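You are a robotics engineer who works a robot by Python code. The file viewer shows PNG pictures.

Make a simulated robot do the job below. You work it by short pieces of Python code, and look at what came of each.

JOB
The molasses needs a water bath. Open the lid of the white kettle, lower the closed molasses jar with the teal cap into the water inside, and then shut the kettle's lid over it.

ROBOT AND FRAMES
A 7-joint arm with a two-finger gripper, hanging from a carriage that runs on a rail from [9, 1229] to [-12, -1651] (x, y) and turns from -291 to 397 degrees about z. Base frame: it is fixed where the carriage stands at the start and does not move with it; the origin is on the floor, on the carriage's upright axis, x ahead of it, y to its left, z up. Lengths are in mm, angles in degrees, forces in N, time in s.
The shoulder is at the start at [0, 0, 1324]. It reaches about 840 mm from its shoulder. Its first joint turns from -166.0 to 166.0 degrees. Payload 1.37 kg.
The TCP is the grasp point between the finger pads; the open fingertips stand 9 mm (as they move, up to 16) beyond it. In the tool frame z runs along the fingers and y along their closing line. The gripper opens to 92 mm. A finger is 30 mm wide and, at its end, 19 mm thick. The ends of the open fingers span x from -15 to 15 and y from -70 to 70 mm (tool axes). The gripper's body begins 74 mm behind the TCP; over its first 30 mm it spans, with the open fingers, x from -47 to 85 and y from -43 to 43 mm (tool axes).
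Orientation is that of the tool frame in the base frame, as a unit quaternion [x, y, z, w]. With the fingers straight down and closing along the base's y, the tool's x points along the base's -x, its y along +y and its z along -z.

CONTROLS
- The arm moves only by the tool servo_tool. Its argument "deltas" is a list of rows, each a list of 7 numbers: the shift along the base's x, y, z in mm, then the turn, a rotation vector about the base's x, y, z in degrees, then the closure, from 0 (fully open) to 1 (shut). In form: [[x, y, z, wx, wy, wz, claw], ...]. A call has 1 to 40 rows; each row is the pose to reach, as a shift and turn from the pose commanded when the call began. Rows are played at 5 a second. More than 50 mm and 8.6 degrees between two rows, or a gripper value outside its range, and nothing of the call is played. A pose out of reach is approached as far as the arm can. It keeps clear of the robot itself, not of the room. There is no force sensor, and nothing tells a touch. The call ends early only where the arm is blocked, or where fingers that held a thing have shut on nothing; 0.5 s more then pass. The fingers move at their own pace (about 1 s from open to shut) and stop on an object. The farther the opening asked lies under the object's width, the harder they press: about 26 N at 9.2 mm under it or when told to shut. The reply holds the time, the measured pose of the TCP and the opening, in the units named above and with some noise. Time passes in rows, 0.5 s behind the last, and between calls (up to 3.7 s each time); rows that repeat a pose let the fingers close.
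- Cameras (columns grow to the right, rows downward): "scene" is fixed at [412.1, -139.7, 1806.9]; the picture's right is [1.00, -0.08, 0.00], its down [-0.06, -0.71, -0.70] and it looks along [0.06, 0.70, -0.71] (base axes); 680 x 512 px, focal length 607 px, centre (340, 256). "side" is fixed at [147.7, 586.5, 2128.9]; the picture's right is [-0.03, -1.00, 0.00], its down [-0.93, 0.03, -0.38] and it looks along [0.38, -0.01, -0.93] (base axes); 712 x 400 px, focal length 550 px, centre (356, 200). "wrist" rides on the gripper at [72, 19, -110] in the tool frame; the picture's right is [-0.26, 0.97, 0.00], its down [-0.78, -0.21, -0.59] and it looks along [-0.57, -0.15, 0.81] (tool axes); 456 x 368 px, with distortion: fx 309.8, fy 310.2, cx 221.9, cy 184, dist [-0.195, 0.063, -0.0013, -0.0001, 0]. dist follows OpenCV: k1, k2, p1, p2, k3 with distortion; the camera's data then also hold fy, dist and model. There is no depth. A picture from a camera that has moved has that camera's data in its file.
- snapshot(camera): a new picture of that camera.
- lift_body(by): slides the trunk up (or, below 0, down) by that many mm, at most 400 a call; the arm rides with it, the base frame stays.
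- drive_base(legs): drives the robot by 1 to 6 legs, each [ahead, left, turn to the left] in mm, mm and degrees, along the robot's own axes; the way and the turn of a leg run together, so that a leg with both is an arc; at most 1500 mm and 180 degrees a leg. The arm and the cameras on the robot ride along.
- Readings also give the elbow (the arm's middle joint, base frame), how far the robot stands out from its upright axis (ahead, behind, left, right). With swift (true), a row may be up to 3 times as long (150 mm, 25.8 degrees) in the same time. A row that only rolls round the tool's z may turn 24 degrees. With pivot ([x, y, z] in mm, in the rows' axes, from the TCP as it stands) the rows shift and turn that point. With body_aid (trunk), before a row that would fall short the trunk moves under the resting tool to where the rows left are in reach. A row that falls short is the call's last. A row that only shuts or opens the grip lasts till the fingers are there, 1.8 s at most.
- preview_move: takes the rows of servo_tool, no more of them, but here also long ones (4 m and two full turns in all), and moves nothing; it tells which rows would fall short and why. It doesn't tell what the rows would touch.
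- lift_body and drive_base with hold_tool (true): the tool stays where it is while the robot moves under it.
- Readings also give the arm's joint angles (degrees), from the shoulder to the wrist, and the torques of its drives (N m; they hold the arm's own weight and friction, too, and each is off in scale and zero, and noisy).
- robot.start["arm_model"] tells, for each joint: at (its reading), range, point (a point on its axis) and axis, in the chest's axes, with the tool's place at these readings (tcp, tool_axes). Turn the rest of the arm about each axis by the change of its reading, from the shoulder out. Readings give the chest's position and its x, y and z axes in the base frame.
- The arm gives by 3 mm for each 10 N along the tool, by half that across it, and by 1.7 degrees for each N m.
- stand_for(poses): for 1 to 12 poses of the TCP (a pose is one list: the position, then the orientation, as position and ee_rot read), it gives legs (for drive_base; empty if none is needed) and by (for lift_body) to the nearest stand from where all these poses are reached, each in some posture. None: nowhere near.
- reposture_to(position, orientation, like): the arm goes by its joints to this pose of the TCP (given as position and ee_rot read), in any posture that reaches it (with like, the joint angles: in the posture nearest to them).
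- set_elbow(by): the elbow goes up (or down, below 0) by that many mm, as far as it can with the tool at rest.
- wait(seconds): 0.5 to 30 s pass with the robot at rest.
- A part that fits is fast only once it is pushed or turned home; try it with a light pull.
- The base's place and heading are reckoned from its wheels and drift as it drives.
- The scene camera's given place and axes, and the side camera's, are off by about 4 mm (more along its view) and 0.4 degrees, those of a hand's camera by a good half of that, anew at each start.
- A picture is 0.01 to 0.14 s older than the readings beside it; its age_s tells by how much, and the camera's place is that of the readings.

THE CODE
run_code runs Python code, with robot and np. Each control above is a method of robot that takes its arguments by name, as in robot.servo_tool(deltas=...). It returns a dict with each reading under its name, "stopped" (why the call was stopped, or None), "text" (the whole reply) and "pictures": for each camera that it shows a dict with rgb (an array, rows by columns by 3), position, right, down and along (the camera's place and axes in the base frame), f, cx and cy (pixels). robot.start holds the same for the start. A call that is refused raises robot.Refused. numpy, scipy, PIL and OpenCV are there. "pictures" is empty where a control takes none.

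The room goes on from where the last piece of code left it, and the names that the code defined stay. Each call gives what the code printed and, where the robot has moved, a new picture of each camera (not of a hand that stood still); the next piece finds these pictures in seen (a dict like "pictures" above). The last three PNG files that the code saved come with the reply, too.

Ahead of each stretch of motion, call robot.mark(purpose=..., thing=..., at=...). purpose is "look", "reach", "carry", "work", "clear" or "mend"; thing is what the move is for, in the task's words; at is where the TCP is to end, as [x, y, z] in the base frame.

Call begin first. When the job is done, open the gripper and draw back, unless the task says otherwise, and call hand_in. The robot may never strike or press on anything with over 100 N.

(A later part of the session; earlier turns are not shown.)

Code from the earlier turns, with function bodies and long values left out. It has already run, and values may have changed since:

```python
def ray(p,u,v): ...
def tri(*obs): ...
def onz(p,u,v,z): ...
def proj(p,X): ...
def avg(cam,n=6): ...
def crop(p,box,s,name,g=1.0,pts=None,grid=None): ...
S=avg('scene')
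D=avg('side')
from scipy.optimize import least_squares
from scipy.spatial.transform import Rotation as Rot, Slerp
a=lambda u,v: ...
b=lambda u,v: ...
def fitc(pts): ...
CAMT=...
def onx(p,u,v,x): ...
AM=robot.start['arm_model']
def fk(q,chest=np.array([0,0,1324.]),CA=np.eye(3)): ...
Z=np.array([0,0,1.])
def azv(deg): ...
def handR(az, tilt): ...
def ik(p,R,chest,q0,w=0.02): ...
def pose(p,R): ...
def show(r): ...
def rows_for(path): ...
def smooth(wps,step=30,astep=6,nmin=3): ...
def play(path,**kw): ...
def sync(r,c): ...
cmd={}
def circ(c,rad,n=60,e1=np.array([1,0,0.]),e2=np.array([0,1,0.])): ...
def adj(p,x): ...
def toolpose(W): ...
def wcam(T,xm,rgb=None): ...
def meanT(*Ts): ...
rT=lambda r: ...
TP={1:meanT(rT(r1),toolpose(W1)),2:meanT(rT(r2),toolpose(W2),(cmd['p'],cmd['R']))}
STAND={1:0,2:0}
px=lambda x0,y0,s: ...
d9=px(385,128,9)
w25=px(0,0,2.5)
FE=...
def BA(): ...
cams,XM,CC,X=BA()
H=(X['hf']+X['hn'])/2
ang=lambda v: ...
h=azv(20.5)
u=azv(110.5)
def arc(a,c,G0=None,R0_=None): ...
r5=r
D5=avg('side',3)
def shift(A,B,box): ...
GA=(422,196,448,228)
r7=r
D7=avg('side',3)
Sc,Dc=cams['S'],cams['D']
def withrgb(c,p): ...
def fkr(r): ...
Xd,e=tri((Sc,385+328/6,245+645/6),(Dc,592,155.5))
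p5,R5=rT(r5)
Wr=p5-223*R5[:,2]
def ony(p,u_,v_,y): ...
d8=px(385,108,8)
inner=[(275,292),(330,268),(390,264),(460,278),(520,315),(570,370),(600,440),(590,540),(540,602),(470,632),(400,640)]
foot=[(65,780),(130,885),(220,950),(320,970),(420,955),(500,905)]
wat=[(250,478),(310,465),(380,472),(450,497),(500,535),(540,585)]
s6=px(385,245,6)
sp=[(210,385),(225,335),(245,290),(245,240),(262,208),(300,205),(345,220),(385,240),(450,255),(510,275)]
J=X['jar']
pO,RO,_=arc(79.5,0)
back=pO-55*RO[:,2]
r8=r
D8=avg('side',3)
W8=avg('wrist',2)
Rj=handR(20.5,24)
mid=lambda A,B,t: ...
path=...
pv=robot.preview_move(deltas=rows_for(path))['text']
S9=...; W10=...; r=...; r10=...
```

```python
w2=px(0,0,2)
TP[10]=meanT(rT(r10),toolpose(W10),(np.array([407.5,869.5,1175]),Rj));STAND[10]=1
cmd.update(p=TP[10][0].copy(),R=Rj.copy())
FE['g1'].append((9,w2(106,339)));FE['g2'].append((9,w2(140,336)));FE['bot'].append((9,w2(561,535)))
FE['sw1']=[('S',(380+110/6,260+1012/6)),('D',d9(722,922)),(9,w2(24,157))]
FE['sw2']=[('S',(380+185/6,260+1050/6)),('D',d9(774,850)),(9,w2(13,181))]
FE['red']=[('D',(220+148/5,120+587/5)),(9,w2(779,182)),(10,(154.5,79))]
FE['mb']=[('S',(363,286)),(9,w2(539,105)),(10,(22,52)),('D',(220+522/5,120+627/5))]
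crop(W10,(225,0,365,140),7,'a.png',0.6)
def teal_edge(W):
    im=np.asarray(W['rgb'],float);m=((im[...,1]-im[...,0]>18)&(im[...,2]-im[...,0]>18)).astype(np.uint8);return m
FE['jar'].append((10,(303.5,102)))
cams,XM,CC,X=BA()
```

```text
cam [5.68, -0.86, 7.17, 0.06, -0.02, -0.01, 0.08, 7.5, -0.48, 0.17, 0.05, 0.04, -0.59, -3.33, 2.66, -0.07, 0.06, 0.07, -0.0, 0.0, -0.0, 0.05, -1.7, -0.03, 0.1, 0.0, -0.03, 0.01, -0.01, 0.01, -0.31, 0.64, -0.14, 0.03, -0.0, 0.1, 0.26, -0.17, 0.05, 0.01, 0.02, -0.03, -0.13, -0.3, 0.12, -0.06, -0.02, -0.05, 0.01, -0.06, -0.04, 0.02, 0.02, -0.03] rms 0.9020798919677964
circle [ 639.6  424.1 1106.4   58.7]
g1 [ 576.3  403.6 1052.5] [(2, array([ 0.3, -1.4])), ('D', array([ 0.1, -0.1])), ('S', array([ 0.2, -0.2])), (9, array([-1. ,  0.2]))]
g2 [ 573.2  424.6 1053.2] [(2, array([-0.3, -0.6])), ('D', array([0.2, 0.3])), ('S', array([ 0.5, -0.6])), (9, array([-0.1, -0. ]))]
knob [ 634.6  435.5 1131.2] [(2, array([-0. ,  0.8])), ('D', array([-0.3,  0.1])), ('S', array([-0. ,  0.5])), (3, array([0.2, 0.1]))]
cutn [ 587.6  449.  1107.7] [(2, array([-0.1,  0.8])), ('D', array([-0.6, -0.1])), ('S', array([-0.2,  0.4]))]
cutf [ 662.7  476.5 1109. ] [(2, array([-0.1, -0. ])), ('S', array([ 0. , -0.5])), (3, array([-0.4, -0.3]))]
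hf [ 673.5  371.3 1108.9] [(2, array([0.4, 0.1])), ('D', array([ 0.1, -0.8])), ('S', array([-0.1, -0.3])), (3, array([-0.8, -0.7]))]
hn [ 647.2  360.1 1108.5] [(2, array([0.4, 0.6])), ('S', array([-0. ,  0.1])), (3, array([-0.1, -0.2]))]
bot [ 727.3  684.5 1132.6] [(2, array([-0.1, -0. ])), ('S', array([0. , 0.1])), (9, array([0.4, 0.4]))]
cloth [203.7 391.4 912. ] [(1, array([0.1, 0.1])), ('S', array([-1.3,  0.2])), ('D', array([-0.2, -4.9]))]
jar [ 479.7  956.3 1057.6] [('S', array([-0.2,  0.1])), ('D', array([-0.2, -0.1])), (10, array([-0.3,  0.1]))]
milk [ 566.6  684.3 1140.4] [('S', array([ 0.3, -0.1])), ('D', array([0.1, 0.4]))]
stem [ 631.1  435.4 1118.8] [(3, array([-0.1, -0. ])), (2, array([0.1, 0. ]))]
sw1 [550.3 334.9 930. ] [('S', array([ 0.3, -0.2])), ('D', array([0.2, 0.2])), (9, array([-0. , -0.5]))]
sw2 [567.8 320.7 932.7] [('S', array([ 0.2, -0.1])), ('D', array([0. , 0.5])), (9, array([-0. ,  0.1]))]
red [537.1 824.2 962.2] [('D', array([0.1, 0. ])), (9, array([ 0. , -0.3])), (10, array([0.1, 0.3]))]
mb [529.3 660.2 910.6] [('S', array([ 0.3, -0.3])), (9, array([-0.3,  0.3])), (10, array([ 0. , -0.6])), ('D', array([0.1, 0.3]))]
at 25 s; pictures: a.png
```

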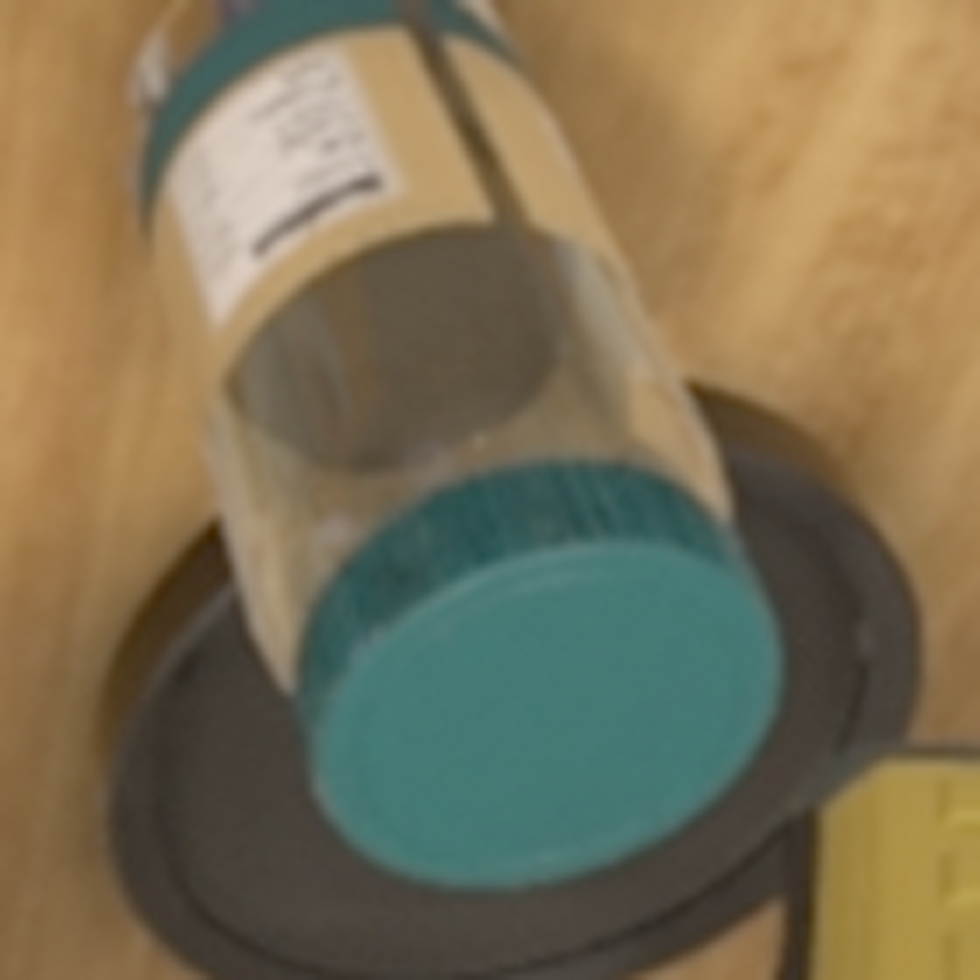

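```python
FE['cloth']=FE['cloth'][:2]
J=X['jar']+np.array([0,1.7,0]);GJ=J-5*Z
robot.mark(purpose='reach',thing="molasses jar with the teal cap",at=GJ.tolist())
path=smooth([(GJ-80*Rj[:,2]+np.array([-6,-14,0]),Rj,0.07),(GJ-42*Rj[:,2],Rj,0.1)],step=26)
r=play(path);r11=r
W11=avg('wrist',3);S11=avg('scene',3)
TP[11]=meanT(rT(r11),toolpose(W11),(cmd['p'],cmd['R']));STAND[11]=1
c=wcam(TP[11],XM,W11['rgb'])
crop(c,(130,0,310,170),6,'a.png',0.6,pts=[(circ(J,29),(255,0,0)),(circ(J-15*Z,29),(255,255,0))])
```

```text
stopped: None
time_s 26.7
position [464.4, 950.3, 1091.1]
ee_rot [-0.17, 0.964, 0.035, 0.204]
opening 84.4
joint angles [-52.6, 38.1, 48.4, 21.2, -12.7, -87.2, 30.9]
joint torques [-0.85, 17.12, 13.56, 7.86, -1.29, 0.49, -0.16]
elbow [157.9, 733.2, 1225.2]
robot x, y, heading [4.2, 530.3, 0.1]
stands out [497.0, 94.0, 488.0, 94.0]
chest position [4.2, 529.5, 1324.6]
cmd [ 463.7  952.  1091. ] err [ 0.7 -1.7  0.1] [-0.1  0.1 -0.5]
at 27 s; pictures: scene, wrist, side, a.png
```

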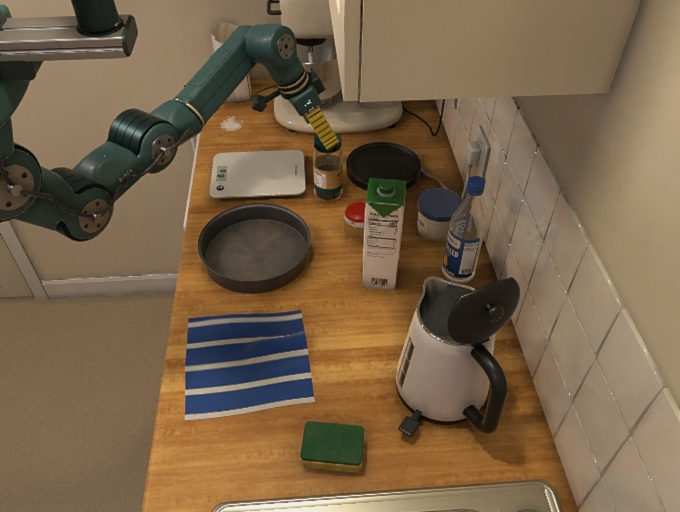

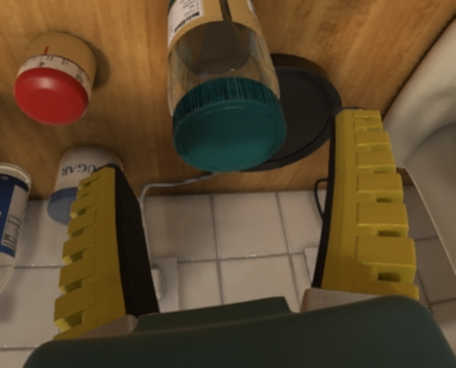

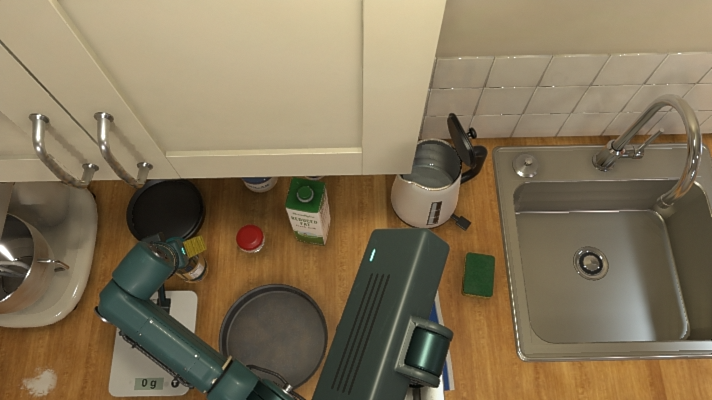

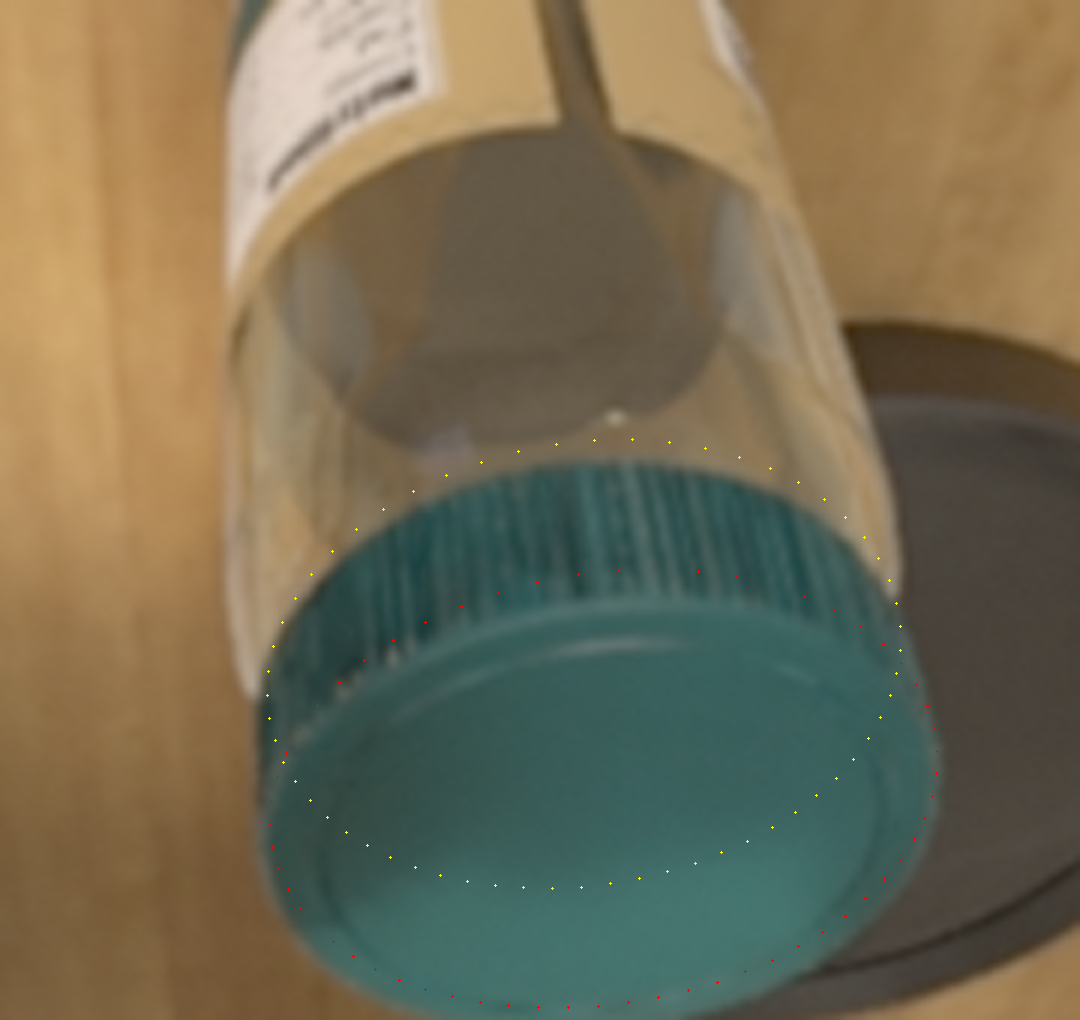

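```python
a10=px(225,0,7);a11=px(130,0,6)
e10=[a10(*q) for q in [(310,765),(335,830),(400,875),(480,889),(580,874),(680,822),(750,750),(783,660),(750,580),(640,540),(500,565),(380,635)]]
e11=[a11(*q) for q in [(262,840),(290,925),(360,990),(440,1018),(700,1012),(810,962),(900,878),(940,770),(890,670),(780,612),(650,596),(500,622),(380,680)]]
b10=[a10(*q) for q in [(320,620),(400,525),(480,478),(580,460),(680,488)]]
b11=[a11(*q) for q in [(290,610),(380,530),(500,476),(620,460),(750,480),(850,540)]]
c10=wcam(TP[10],XM);c11=wcam(meanT(rT(r11),toolpose(W11)),XM)
def capres(x,obs):
    return np.concatenate([[np.linalg.norm(onz(c,*q,x[2]-k*x[4])[:2]-x[:2])-x[3] for q in e] for c,e,k in obs])
rr=least_squares(capres,[*J,29,15],args=([(c10,e10,0),(c11,e11,0),(c10,b10,1),(c11,b11,1)],));print(rr.x,np.abs(rr.fun).max())
for rad in (28.5,29,29.5):
    rr2=least_squares(lambda x:capres([*x[:3],rad,x[3]],[(c11,e11,0),(c11,b11,1)]),[*J,15]);print(rad,rr2.x)
```

```text
[ 478.1  956.6 1061.9   29.    14.3] 1.349534791958746
28.5 [ 478.1  956.4 1062.    15.2]
29 [ 480.3  956.9 1060.3   15.5]
29.5 [ 482.4  957.4 1058.6   15.8]
at 27 s; pictures: none, as the robot has not moved
```

```python
cmd['p']=cmd['p']+np.array([0.5,-1.2,0.1]);cmd['R']=Rot.from_rotvec(np.radians([-0.05,0.1,-0.3])).as_matrix()@cmd['R']
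J=np.array([479.6,956.8,1060.6]);GJ=J-5*Z
robot.mark(purpose='reach',thing="molasses jar with the teal cap",at=GJ.tolist())
r=play(smooth([(GJ,Rj,0.2)],step=13)+[(GJ,Rj,0.53)]);r12=r
W12=avg('wrist',3);S12=avg('scene',3)
TP[12]=meanT(rT(r12),toolpose(W12));STAND[12]=1
c=wcam(TP[12],XM,W12['rgb'])
crop(c,(0,0,456,368),2.5,'a.png',0.6,pts=[(circ(J,29),(255,0,0)),(circ(J-15*Z,29),(255,255,0))])
crop(S12,(270,90,380,210),8,'b.png',0.6)
```

```text
stopped: None
time_s 28.3
position [478.9, 958.4, 1054.7]
ee_rot [-0.173, 0.963, 0.037, 0.203]
opening 56.0
joint angles [-51.7, 41.9, 40.9, 18.5, -12.2, -80.6, 31.0]
joint torques [-0.77, 17.44, 13.84, 7.73, -1.35, 0.44, -0.12]
elbow [165.3, 735.6, 1223.5]
robot x, y, heading [4.2, 530.3, 0.1]
stands out [507.0, 94.0, 479.0, 94.0]
chest position [4.1, 529.6, 1324.9]
cmd [ 479.6  956.8 1055.6] err [-0.7  1.6 -0.9] [-0.   0.2 -0.1]
at 28 s; pictures: scene, wrist, side, a.png, b.png
```

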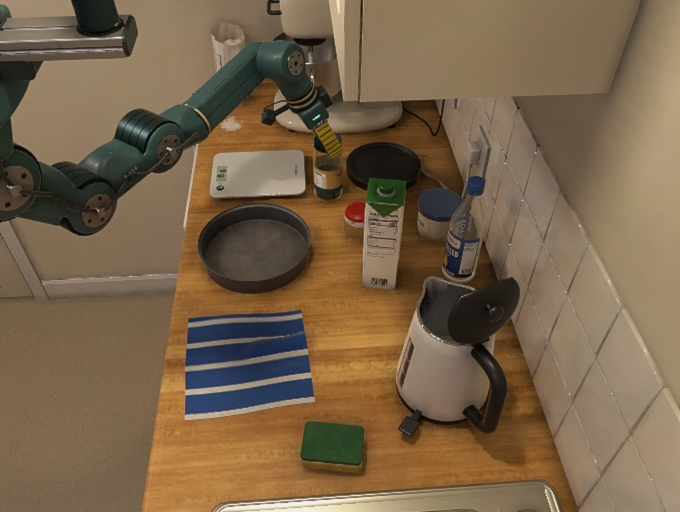

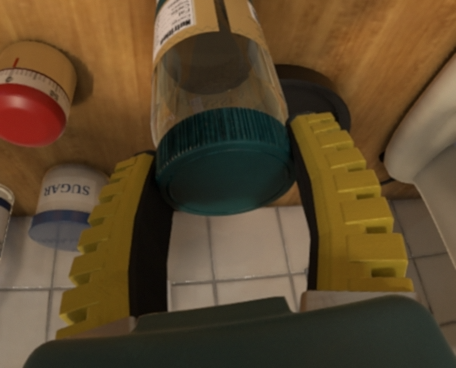

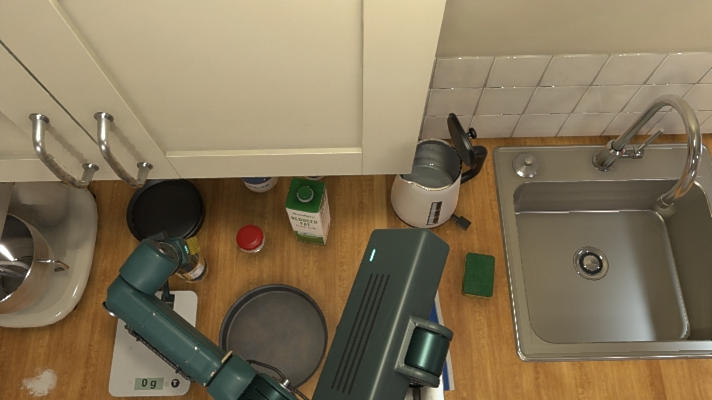

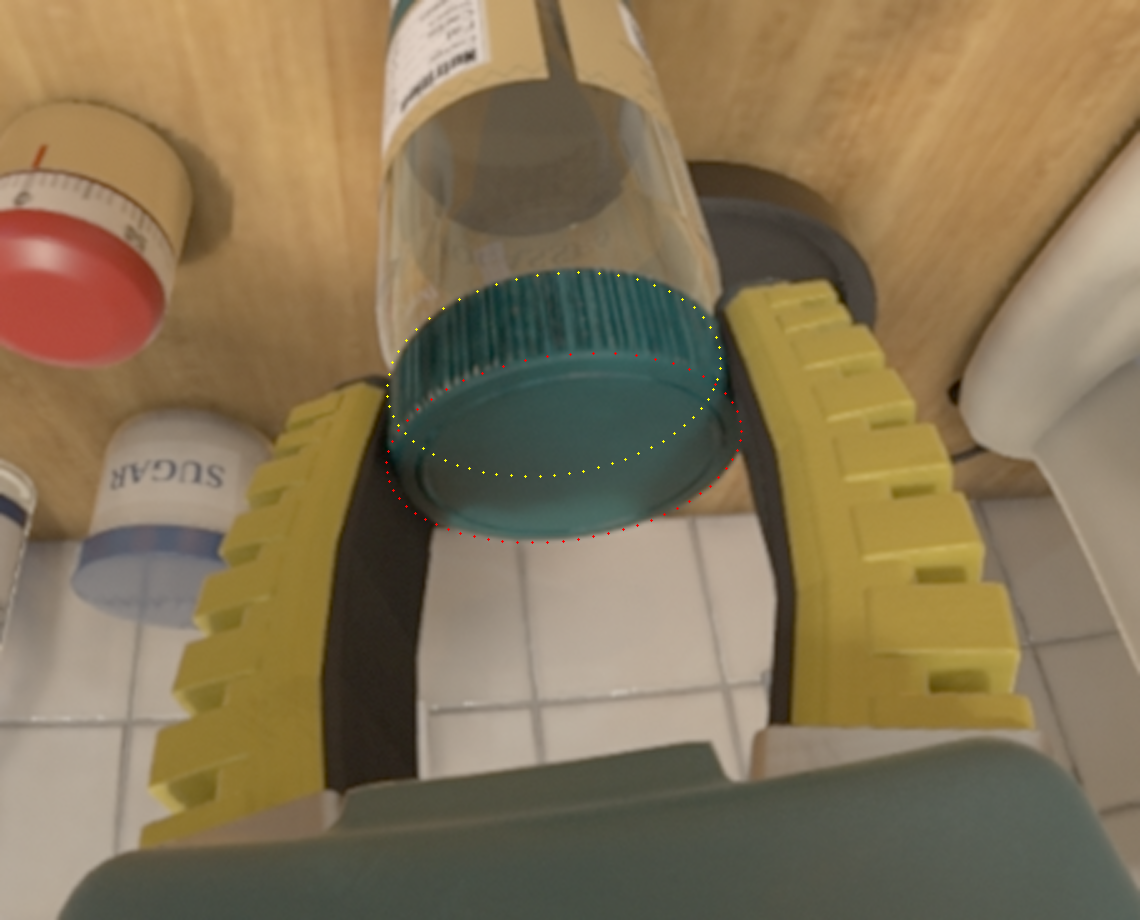

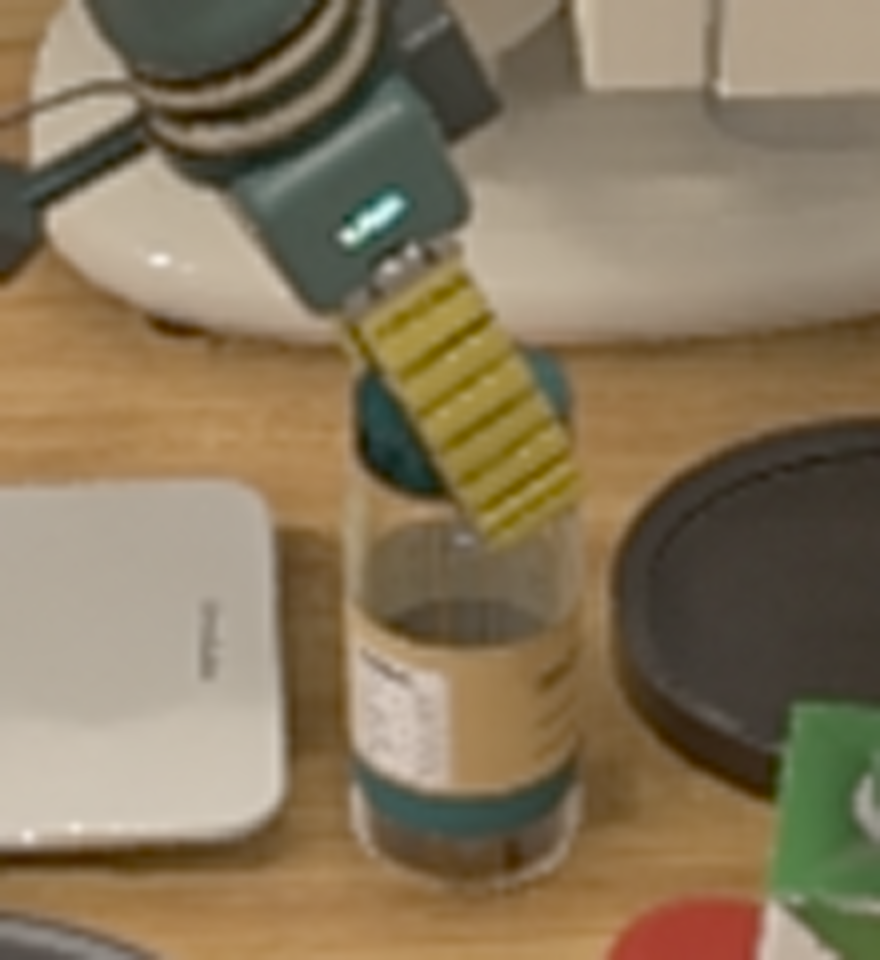

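```python
Ck=np.array([639.6,424.1,1105])
def kp(hh,uu,z):return np.array([*(Ck+hh*h+uu*u)[:2],z])
def left_side(q,ch):
    pts,_=fk(q,ch);f=pts[5]-pts[4]
    T=np.eye(3)
    for i in range(5):
        ax=np.array(AM['axis'][i]);T=T@Rot.from_rotvec(ax/np.linalg.norm(ax)*np.radians(q[i]-AM['at'][i])).as_matrix()
    l=T@np.array(AM['axis'][5]);c=pts[5]-88*l
    return round(c[1]+34*np.sqrt(1-l[1]**2)),round(c[2]+35)
for by,bz in [(280,1324),(300,1374),(300,1394)]:
    print(by,bz);ch=np.array([2,by,bz]);q=np.array(r12['joint angles'])
    for p in [kp(-200,10,1170),kp(-150,8,1230),kp(-100,6,1262),kp(-6,5,1262),kp(-6,12,1200),kp(-5,6,1118),kp(19,4,1062)]:
        q,e=ik(p,Rj,ch,q);print(p,q,round(e,1),left_side(q,ch))
    q,e=ik(pO,RO,ch,np.array(r7['joint angles']));print('lid',q,round(e,1))
# open lid
Sc,Dc=cams['S'],cams['D']
TP[8]=meanT(rT(r8),toolpose(W8));STAND[8]=0;c8=wcam(TP[8],XM);s8=px(405,265-10,8);w3=px(0,0,3)
KO,e=tri((c8,*w3(662,325)),(Sc,*s8(724,463)));print('knob open',KO,e)
def lidang(P0,P1):
    f=lambda P:np.degrees(np.arctan2((P-H)@Z,(P-H)@u));return f(P1)-f(P0)
cf,e=tri((c8,*w3(833,256)),(Sc,*s8(853,178)));cn,e2=tri((c8,*w3(724,57)),(Sc,*s8(440,335)))
print(lidang(X['knob'],KO),lidang(X['cutf'],cf),lidang(X['cutn'],cn),e,e2,[((P-Ck)@h,(P-Ck)@u,P[2]) for P in (cf,cn)])
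```

```text
280 1324
[ 448.8  363.4 1170. ] [ -17.6   -6.5   87.    58.5    1.3 -115.    -2.1] 0.0 (426, 1410)
[ 496.3  379.1 1230. ] [ -17.7   16.8   83.8   38.4    1.3 -115.    -2. ] 0.0 (442, 1470)
[ 543.8  394.7 1262. ] [ -17.8   37.3   70.8   27.9    1.2 -112.    -2.1] 0.0 (457, 1502)
[ 632.2  426.7 1262. ] [-18.1  69.4  36.3  15.7   1.  -97.4  -2.1] 0.0 (489, 1502)
[ 629.8  433.2 1200. ] [-18.8  57.   41.3  20.1   0.7 -94.5  -1.5] 0.0 (496, 1440)
[ 632.8  428.  1118. ] [-18.2  47.   41.5  23.1   0.9 -87.5  -2.1] 0.0 (490, 1358)
[ 656.   434.5 1062. ] [-18.1  54.5  27.7  18.5   1.  -76.7  -2.4] 0.0 (497, 1302)
lid [  9.7  45.5  41.2  21.7  68.9 -77.8  23.1] 0.0
300 1374
[ 448.8  363.4 1170. ] [ -14.6   -7.    70.7   74.7    2.6 -114.4   -4.3] 0.0 (426, 1411)
[ 496.3  379.1 1230. ] [ -15.    10.8   73.1   55.1    2.5 -115.    -4. ] 0.0 (441, 1471)
[ 543.8  394.7 1262. ] [ -15.4   28.9   64.3   43.2    2.3 -112.4   -3.8] 0.0 (457, 1503)
[ 632.2  426.7 1262. ] [-16.1  58.   38.1  25.9   1.8 -98.   -3.7] 0.0 (489, 1503)
[ 629.8  433.2 1200. ] [-16.9  48.7  39.4  29.6   1.5 -93.7  -3.2] 0.0 (496, 1441)
[ 632.8  428.  1118. ] [-16.2  41.9  36.4  30.9   1.7 -85.3  -4. ] 0.0 (490, 1359)
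[ 656.   434.5 1062. ] [-16.2  51.6  22.   23.6   1.8 -73.2  -4.4] 0.0 (497, 1303)
lid [ 11.9  47.6  32.7  21.4  71.  -77.5  15.9] 0.0
300 1394
[ 448.8  363.4 1170. ] [ -14.6   -9.1   68.9   75.9    2.6 -111.8   -4.5] 0.0 (426, 1412)
[ 496.3  379.1 1230. ] [ -15.    10.4   66.3   62.2    2.5 -115.    -4. ] 0.0 (441, 1471)
[ 543.8  394.7 1262. ] [ -15.4   27.3   59.1   50.     2.3 -112.5   -3.8] 0.0 (457, 1503)
[ 632.2  426.7 1262. ] [-16.1  55.3  35.7  30.9   1.8 -98.   -3.7] 0.0 (489, 1503)
[ 629.8  433.2 1200. ] [-16.9  47.   35.9  34.2   1.5 -93.2  -3.2] 0.0 (496, 1441)
[ 632.8  428.  1118. ] [-16.2  41.5  32.   34.6   1.7 -84.1  -4.1] 0.0 (490, 1359)
[ 656.   434.5 1062. ] [-16.2  52.4  17.1  25.6   1.8 -71.1  -4.5] 0.0 (497, 1304)
lid [ 11.9  48.5  29.1  21.5  71.5 -76.7  13.3] 0.0
knob open [ 666.8  358.4 1181.6] [0.9, 0.9]
79.97499380282254 81.06149672605149 81.68782898304558 [0.2, 0.2] [0.6, 0.6] [(np.float64(40.62918140616938), np.float64(-46.82532515338992), np.float64(1209.2098478119476)), (np.float64(-42.435081579092525), np.float64(-46.47114017813138), np.float64(1210.009189183317))]
at 28 s; pictures: none, as the robot has not moved
```

```python
robot.mark(purpose='carry',thing="molasses jar with the teal cap",at=kp(15,4,1065).tolist())
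path=smooth([(GJ+np.array([0,0,22]),Rj,0.53),(GJ+np.array([-18,-30,62]),Rj,0.53),([438,820,1122],Rj,0.53),([440,690,1125],Rj,0.53)],step=24)
pv=robot.preview_move(deltas=rows_for(path))['text'];print(len(path),pv)
if pv.startswith('every'):
    r=play(path);r13=r;W13=avg('wrist',2)
    print(shift(W12,W13,(165,110,285,210)),shift(W12,W13,(165,2,250,50)))
```

```text
17 every row is in reach
stopped: None
time_s 32.7
position [438.4, 690.1, 1123.3]
ee_rot [-0.173, 0.963, 0.037, 0.202]
opening 56.0
joint angles [-29.7, -11.9, 86.4, 55.8, -3.8, -106.7, 7.3]
joint torques [-1.19, 12.04, 14.4, 8.08, -1.19, 0.89, -0.08]
elbow [115.7, 590.5, 1167.5]
robot x, y, heading [4.2, 530.3, 0.1]
stands out [469.0, 104.0, 234.0, 94.0]
chest position [4.0, 529.5, 1324.7]
cmd [ 440.  690. 1125.] err [-1.6  0.1 -1.7] [-0.   0.3 -0.1]
(0.12, 0.11, 0.902) (-0.2, 0.02, 0.988)
at 33 s; pictures: scene, wrist, side
```

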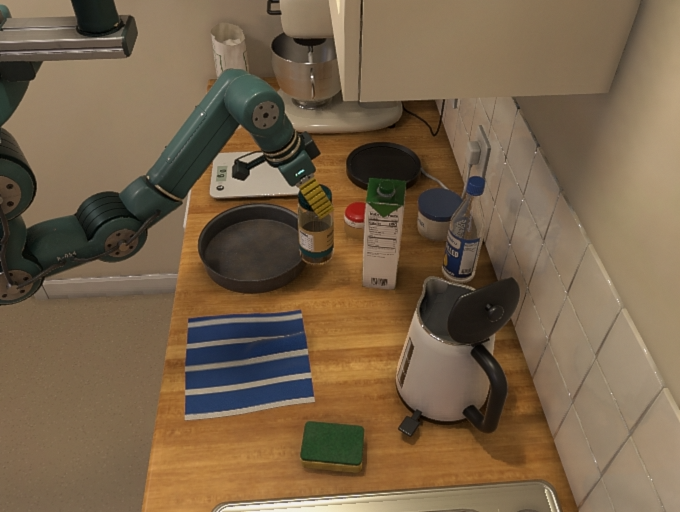

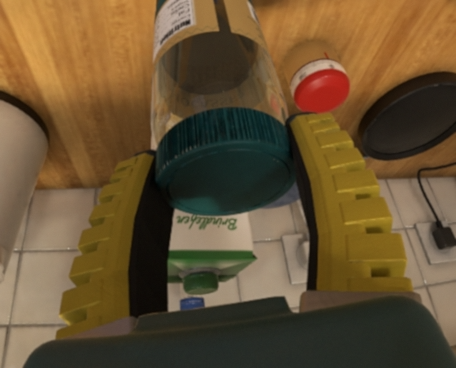

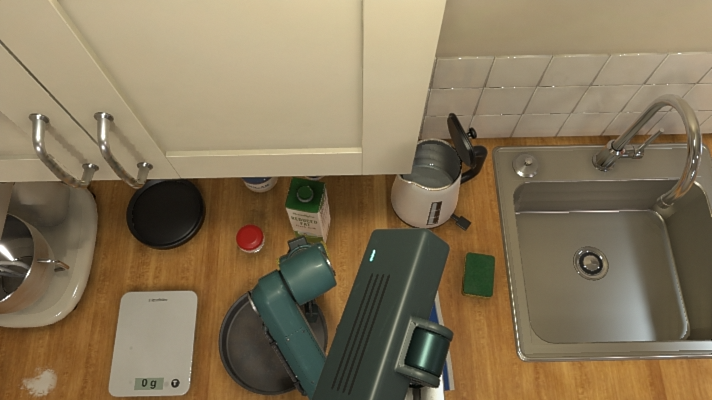

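```python
robot.mark(purpose='carry',thing="molasses jar with the teal cap",at=kp(15,4,1065).tolist())
r=robot.drive_base(legs=[[-1.8,-250,0]]);show(r);r14=r;W14=avg('wrist',2)
TP[14]=meanT(rT(r14),toolpose(W14));STAND[14]=2
cmd['p']=(2*TP[14][0]+np.array(r13['position'])+np.array(r14['chest position'])-np.array(r13['chest position']))/3
print(cmd['p'],shift(W12,W14,(165,2,250,50)))
path=smooth([([472,408,1195],Rj,0.53),([535,392,1260],Rj,0.53),(kp(-55,3,1270),Rj,0.53),(kp(-10,3,1264),Rj,0.53)],step=21)
pv=robot.preview_move(deltas=rows_for(path))['text'];print(len(path),pv)
if pv.startswith('every') and r['stopped'] is None:
    r=play(path);r15=r;W15=avg('wrist',3);S15=avg('scene',3);D15=avg('side',3)
    TP[15]=meanT(rT(r15),toolpose(W15));STAND[15]=2
    print(shift(W12,W15,(165,2,250,50)))
    crop(wcam(TP[15],XM,W15['rgb']),(0,0,456,260),2.5,'a.png',0.6,pts=[(circ(Ck,54),(255,0,0)),(circ(Ck,59),(255,0,0)),(np.array([cf,cn,KO]),(0,255,0))])
    crop(wcam(TP[14],XM,W14['rgb']),(0,0,456,368),2.5,'b.png',0.6,pts=[(circ(Ck,59),(255,0,0)),(np.array([cf,cn,KO,X['sw1'],X['sw2'],X['mb']]),(0,255,0))])
    crop(D15,(385,108,525,248),7,'c.png',0.6)
```

```text
stopped: None
time_s 41.9
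position [437.3, 441.5, 1125.0]
ee_rot [-0.175, 0.963, 0.036, 0.203]
opening 56.0
joint angles [-29.8, -12.0, 86.5, 55.9, -3.8, -106.8, 7.4]
joint torques [-1.07, 11.61, 14.68, 8.18, -1.15, 0.89, -0.12]
elbow [110.9, 341.7, 1164.8]
robot x, y, heading [5.0, 277.5, -0.3]
stands out [468.0, 105.0, 234.0, 94.0]
chest position [1.7, 277.1, 1324.1]
[ 437.1  440.6 1124.4] (-0.2, 0.18, 0.987)
17 every row is in reach
stopped: None
time_s 45.8
position [628.2, 424.0, 1262.8]
ee_rot [-0.175, 0.963, 0.037, 0.203]
opening 56.0
joint angles [-18.1, 68.8, 39.0, 13.2, 1.1, -97.3, -2.1]
joint torques [-0.86, 21.25, 14.82, 9.15, -1.16, 0.8, -0.11]
elbow [272.5, 363.3, 1348.8]
robot x, y, heading [5.1, 277.7, -0.3]
stands out [660.0, 94.0, 217.0, 94.0]
chest position [1.6, 277.6, 1324.1]
cmd [ 629.2  423.4 1264. ] err [-1.   0.6 -1.2] [-0.1  0.2  0.1]
(0.05, 0.3, 0.977)
at 46 s; pictures: scene, wrist, side, a.png, b.png, c.png
```

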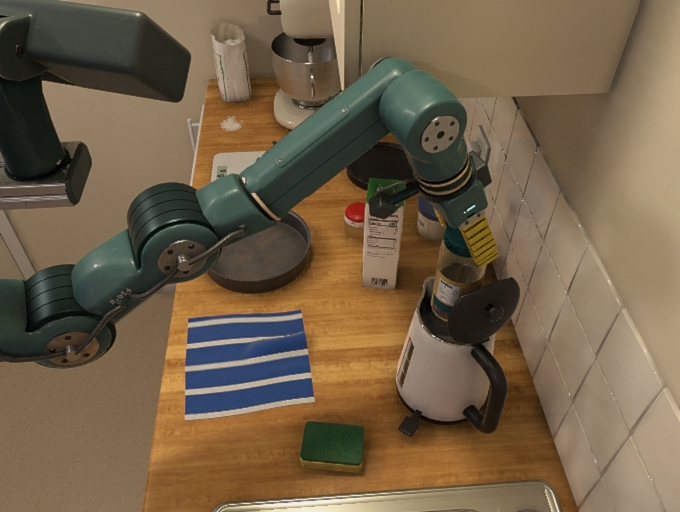

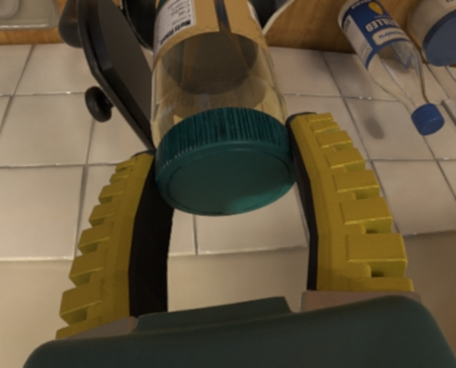

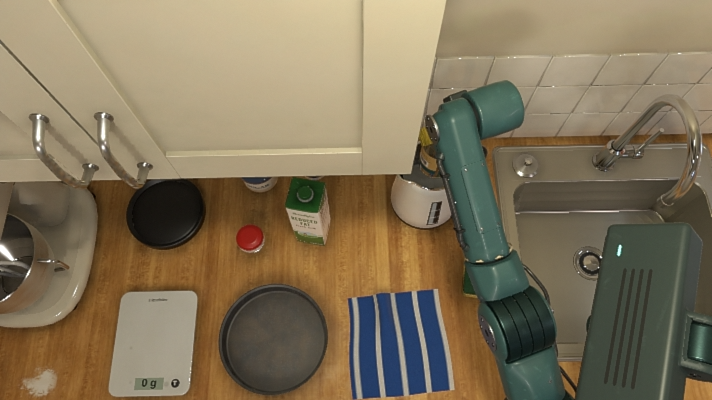

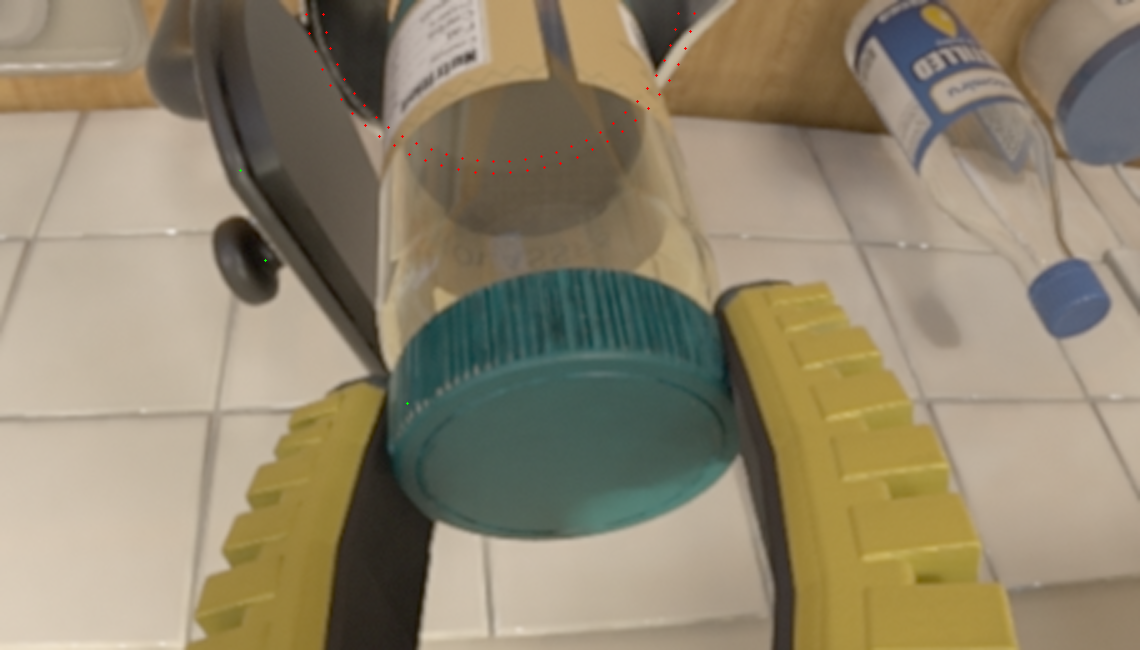

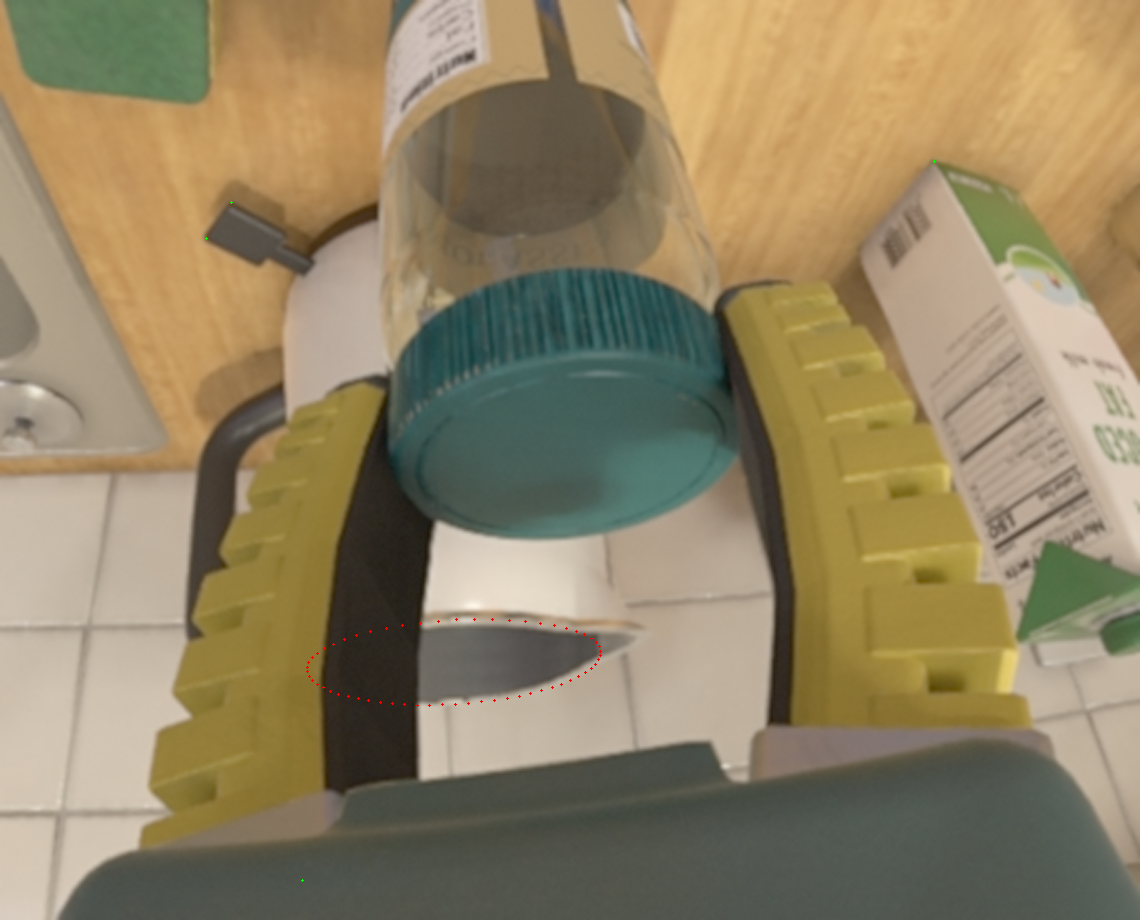

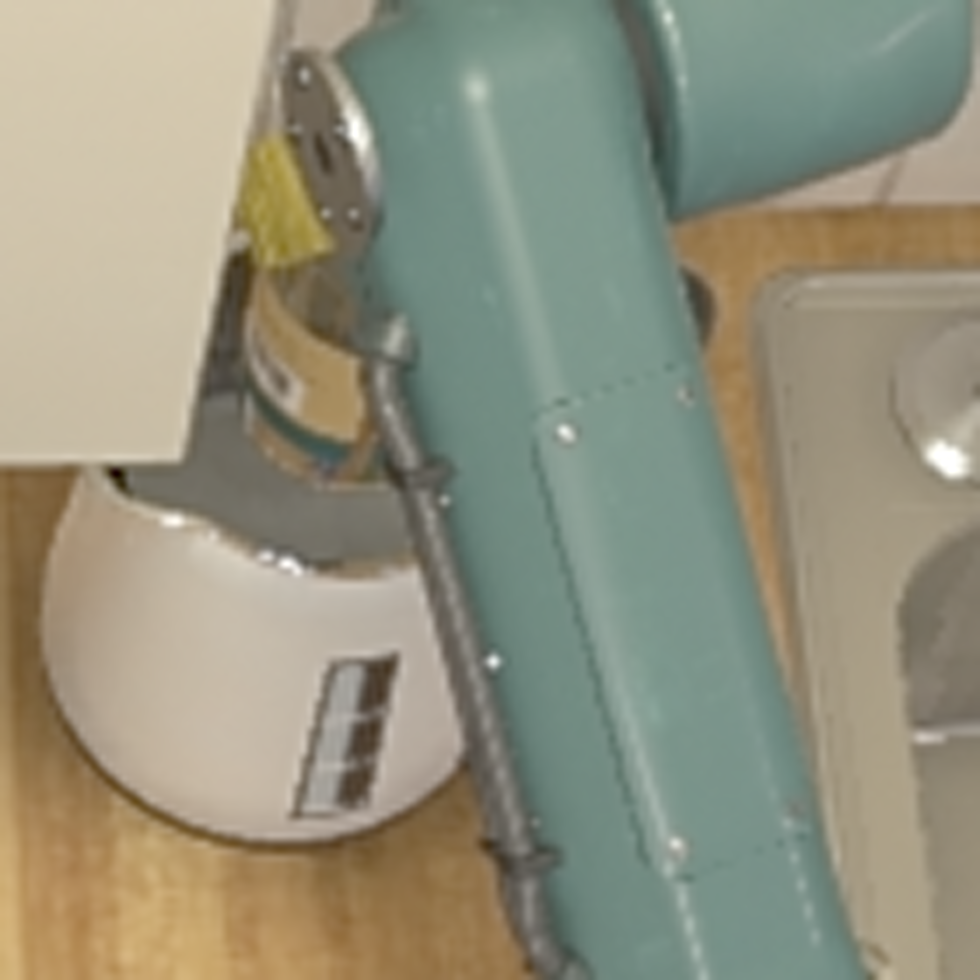

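```python
c15=wcam(TP[15],XM,W15['rgb'])
Q=Rot.from_rotvec(h*np.radians(81)).as_matrix()
def lidc(rad,z):
    P=circ([*Ck[:2],z],rad,120);P=P[(P-Ck)@u<(41 if rad>56 else 38)];return H+(P-H)@Q.T
crop(c15,(55,0,195,160),7,'a.png',0.45,pts=[(circ(Ck,54),(255,0,0)),(circ(Ck,59),(255,0,0)),(lidc(58.5,1106),(0,255,0)),(lidc(52.5,1101),(255,255,0)),(np.array([KO]),(0,255,255))])
crop(withrgb(cams['D'],D8),(425,105,495,180),13,'b.png',0.5,pts=[(circ(Ck,54),(255,0,0)),(lidc(58.5,1106),(0,255,0)),(lidc(52.5,1101),(255,255,0)),(np.array([KO]),(0,255,255))])
crop(withrgb(cams['S'],S15),(405,190,535,360),6,'c.png',0.5,pts=[(circ(Ck,54),(255,0,0)),(lidc(58.5,1106),(0,255,0)),(np.array([KO]),(0,255,255)),(TP[15][0]+np.array([[sx*15,-47,12] for sx in(-1,1)])@TP[15][1].T,(255,0,255)),(circ(TP[15][0]-143*Z,32),(255,255,0))])
print(tri((cams['S'],343.5,101),(cams['D'],411,174)),shift(S9,S15,(480,285,522,335)))
cm=adj(CAMT,XM)
for q in [(825,283),(880,352),(912,398),(948,460),(983,548),(1019,655),(292,407),(248,488),(196,615),(150,780)]:print(q,onx(cm,*w25(*q),15),onx(cm,*w25(*q),14))
```

```text
(array([ 473.7,  509.4, 1419.9]), [1.1, 1.1]) (0.04, 0.03, 0.978)
(825, 283) [15.  44.9  4.4] [14.  45.4  6.4]
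(880, 352) [ 15.   45.6 -18.9] [ 14.   46.1 -17.3]
(912, 398) [ 15.   45.5 -30.5] [ 14.   46.  -29.2]
(948, 460) [ 15.   44.8 -43. ] [ 14.   45.4 -41.9]
(983, 548) [ 15.   42.9 -56.5] [ 14.   43.4 -55.6]
(1019, 655) [ 15.   40.7 -69.1] [ 14.   41.2 -68.5]
(292, 407) [ 15.  -47.    5.9] [ 14.  -48.1   7.9]
(248, 488) [ 15.  -47.7 -17. ] [ 14.  -48.8 -15.4]
(196, 615) [ 15.  -46.1 -43.6] [ 14.  -47.2 -42.5]
(150, 780) [ 15.  -42.3 -67.7] [ 14.  -43.3 -67. ]
at 46 s; pictures: a.png, b.png, c.png
```

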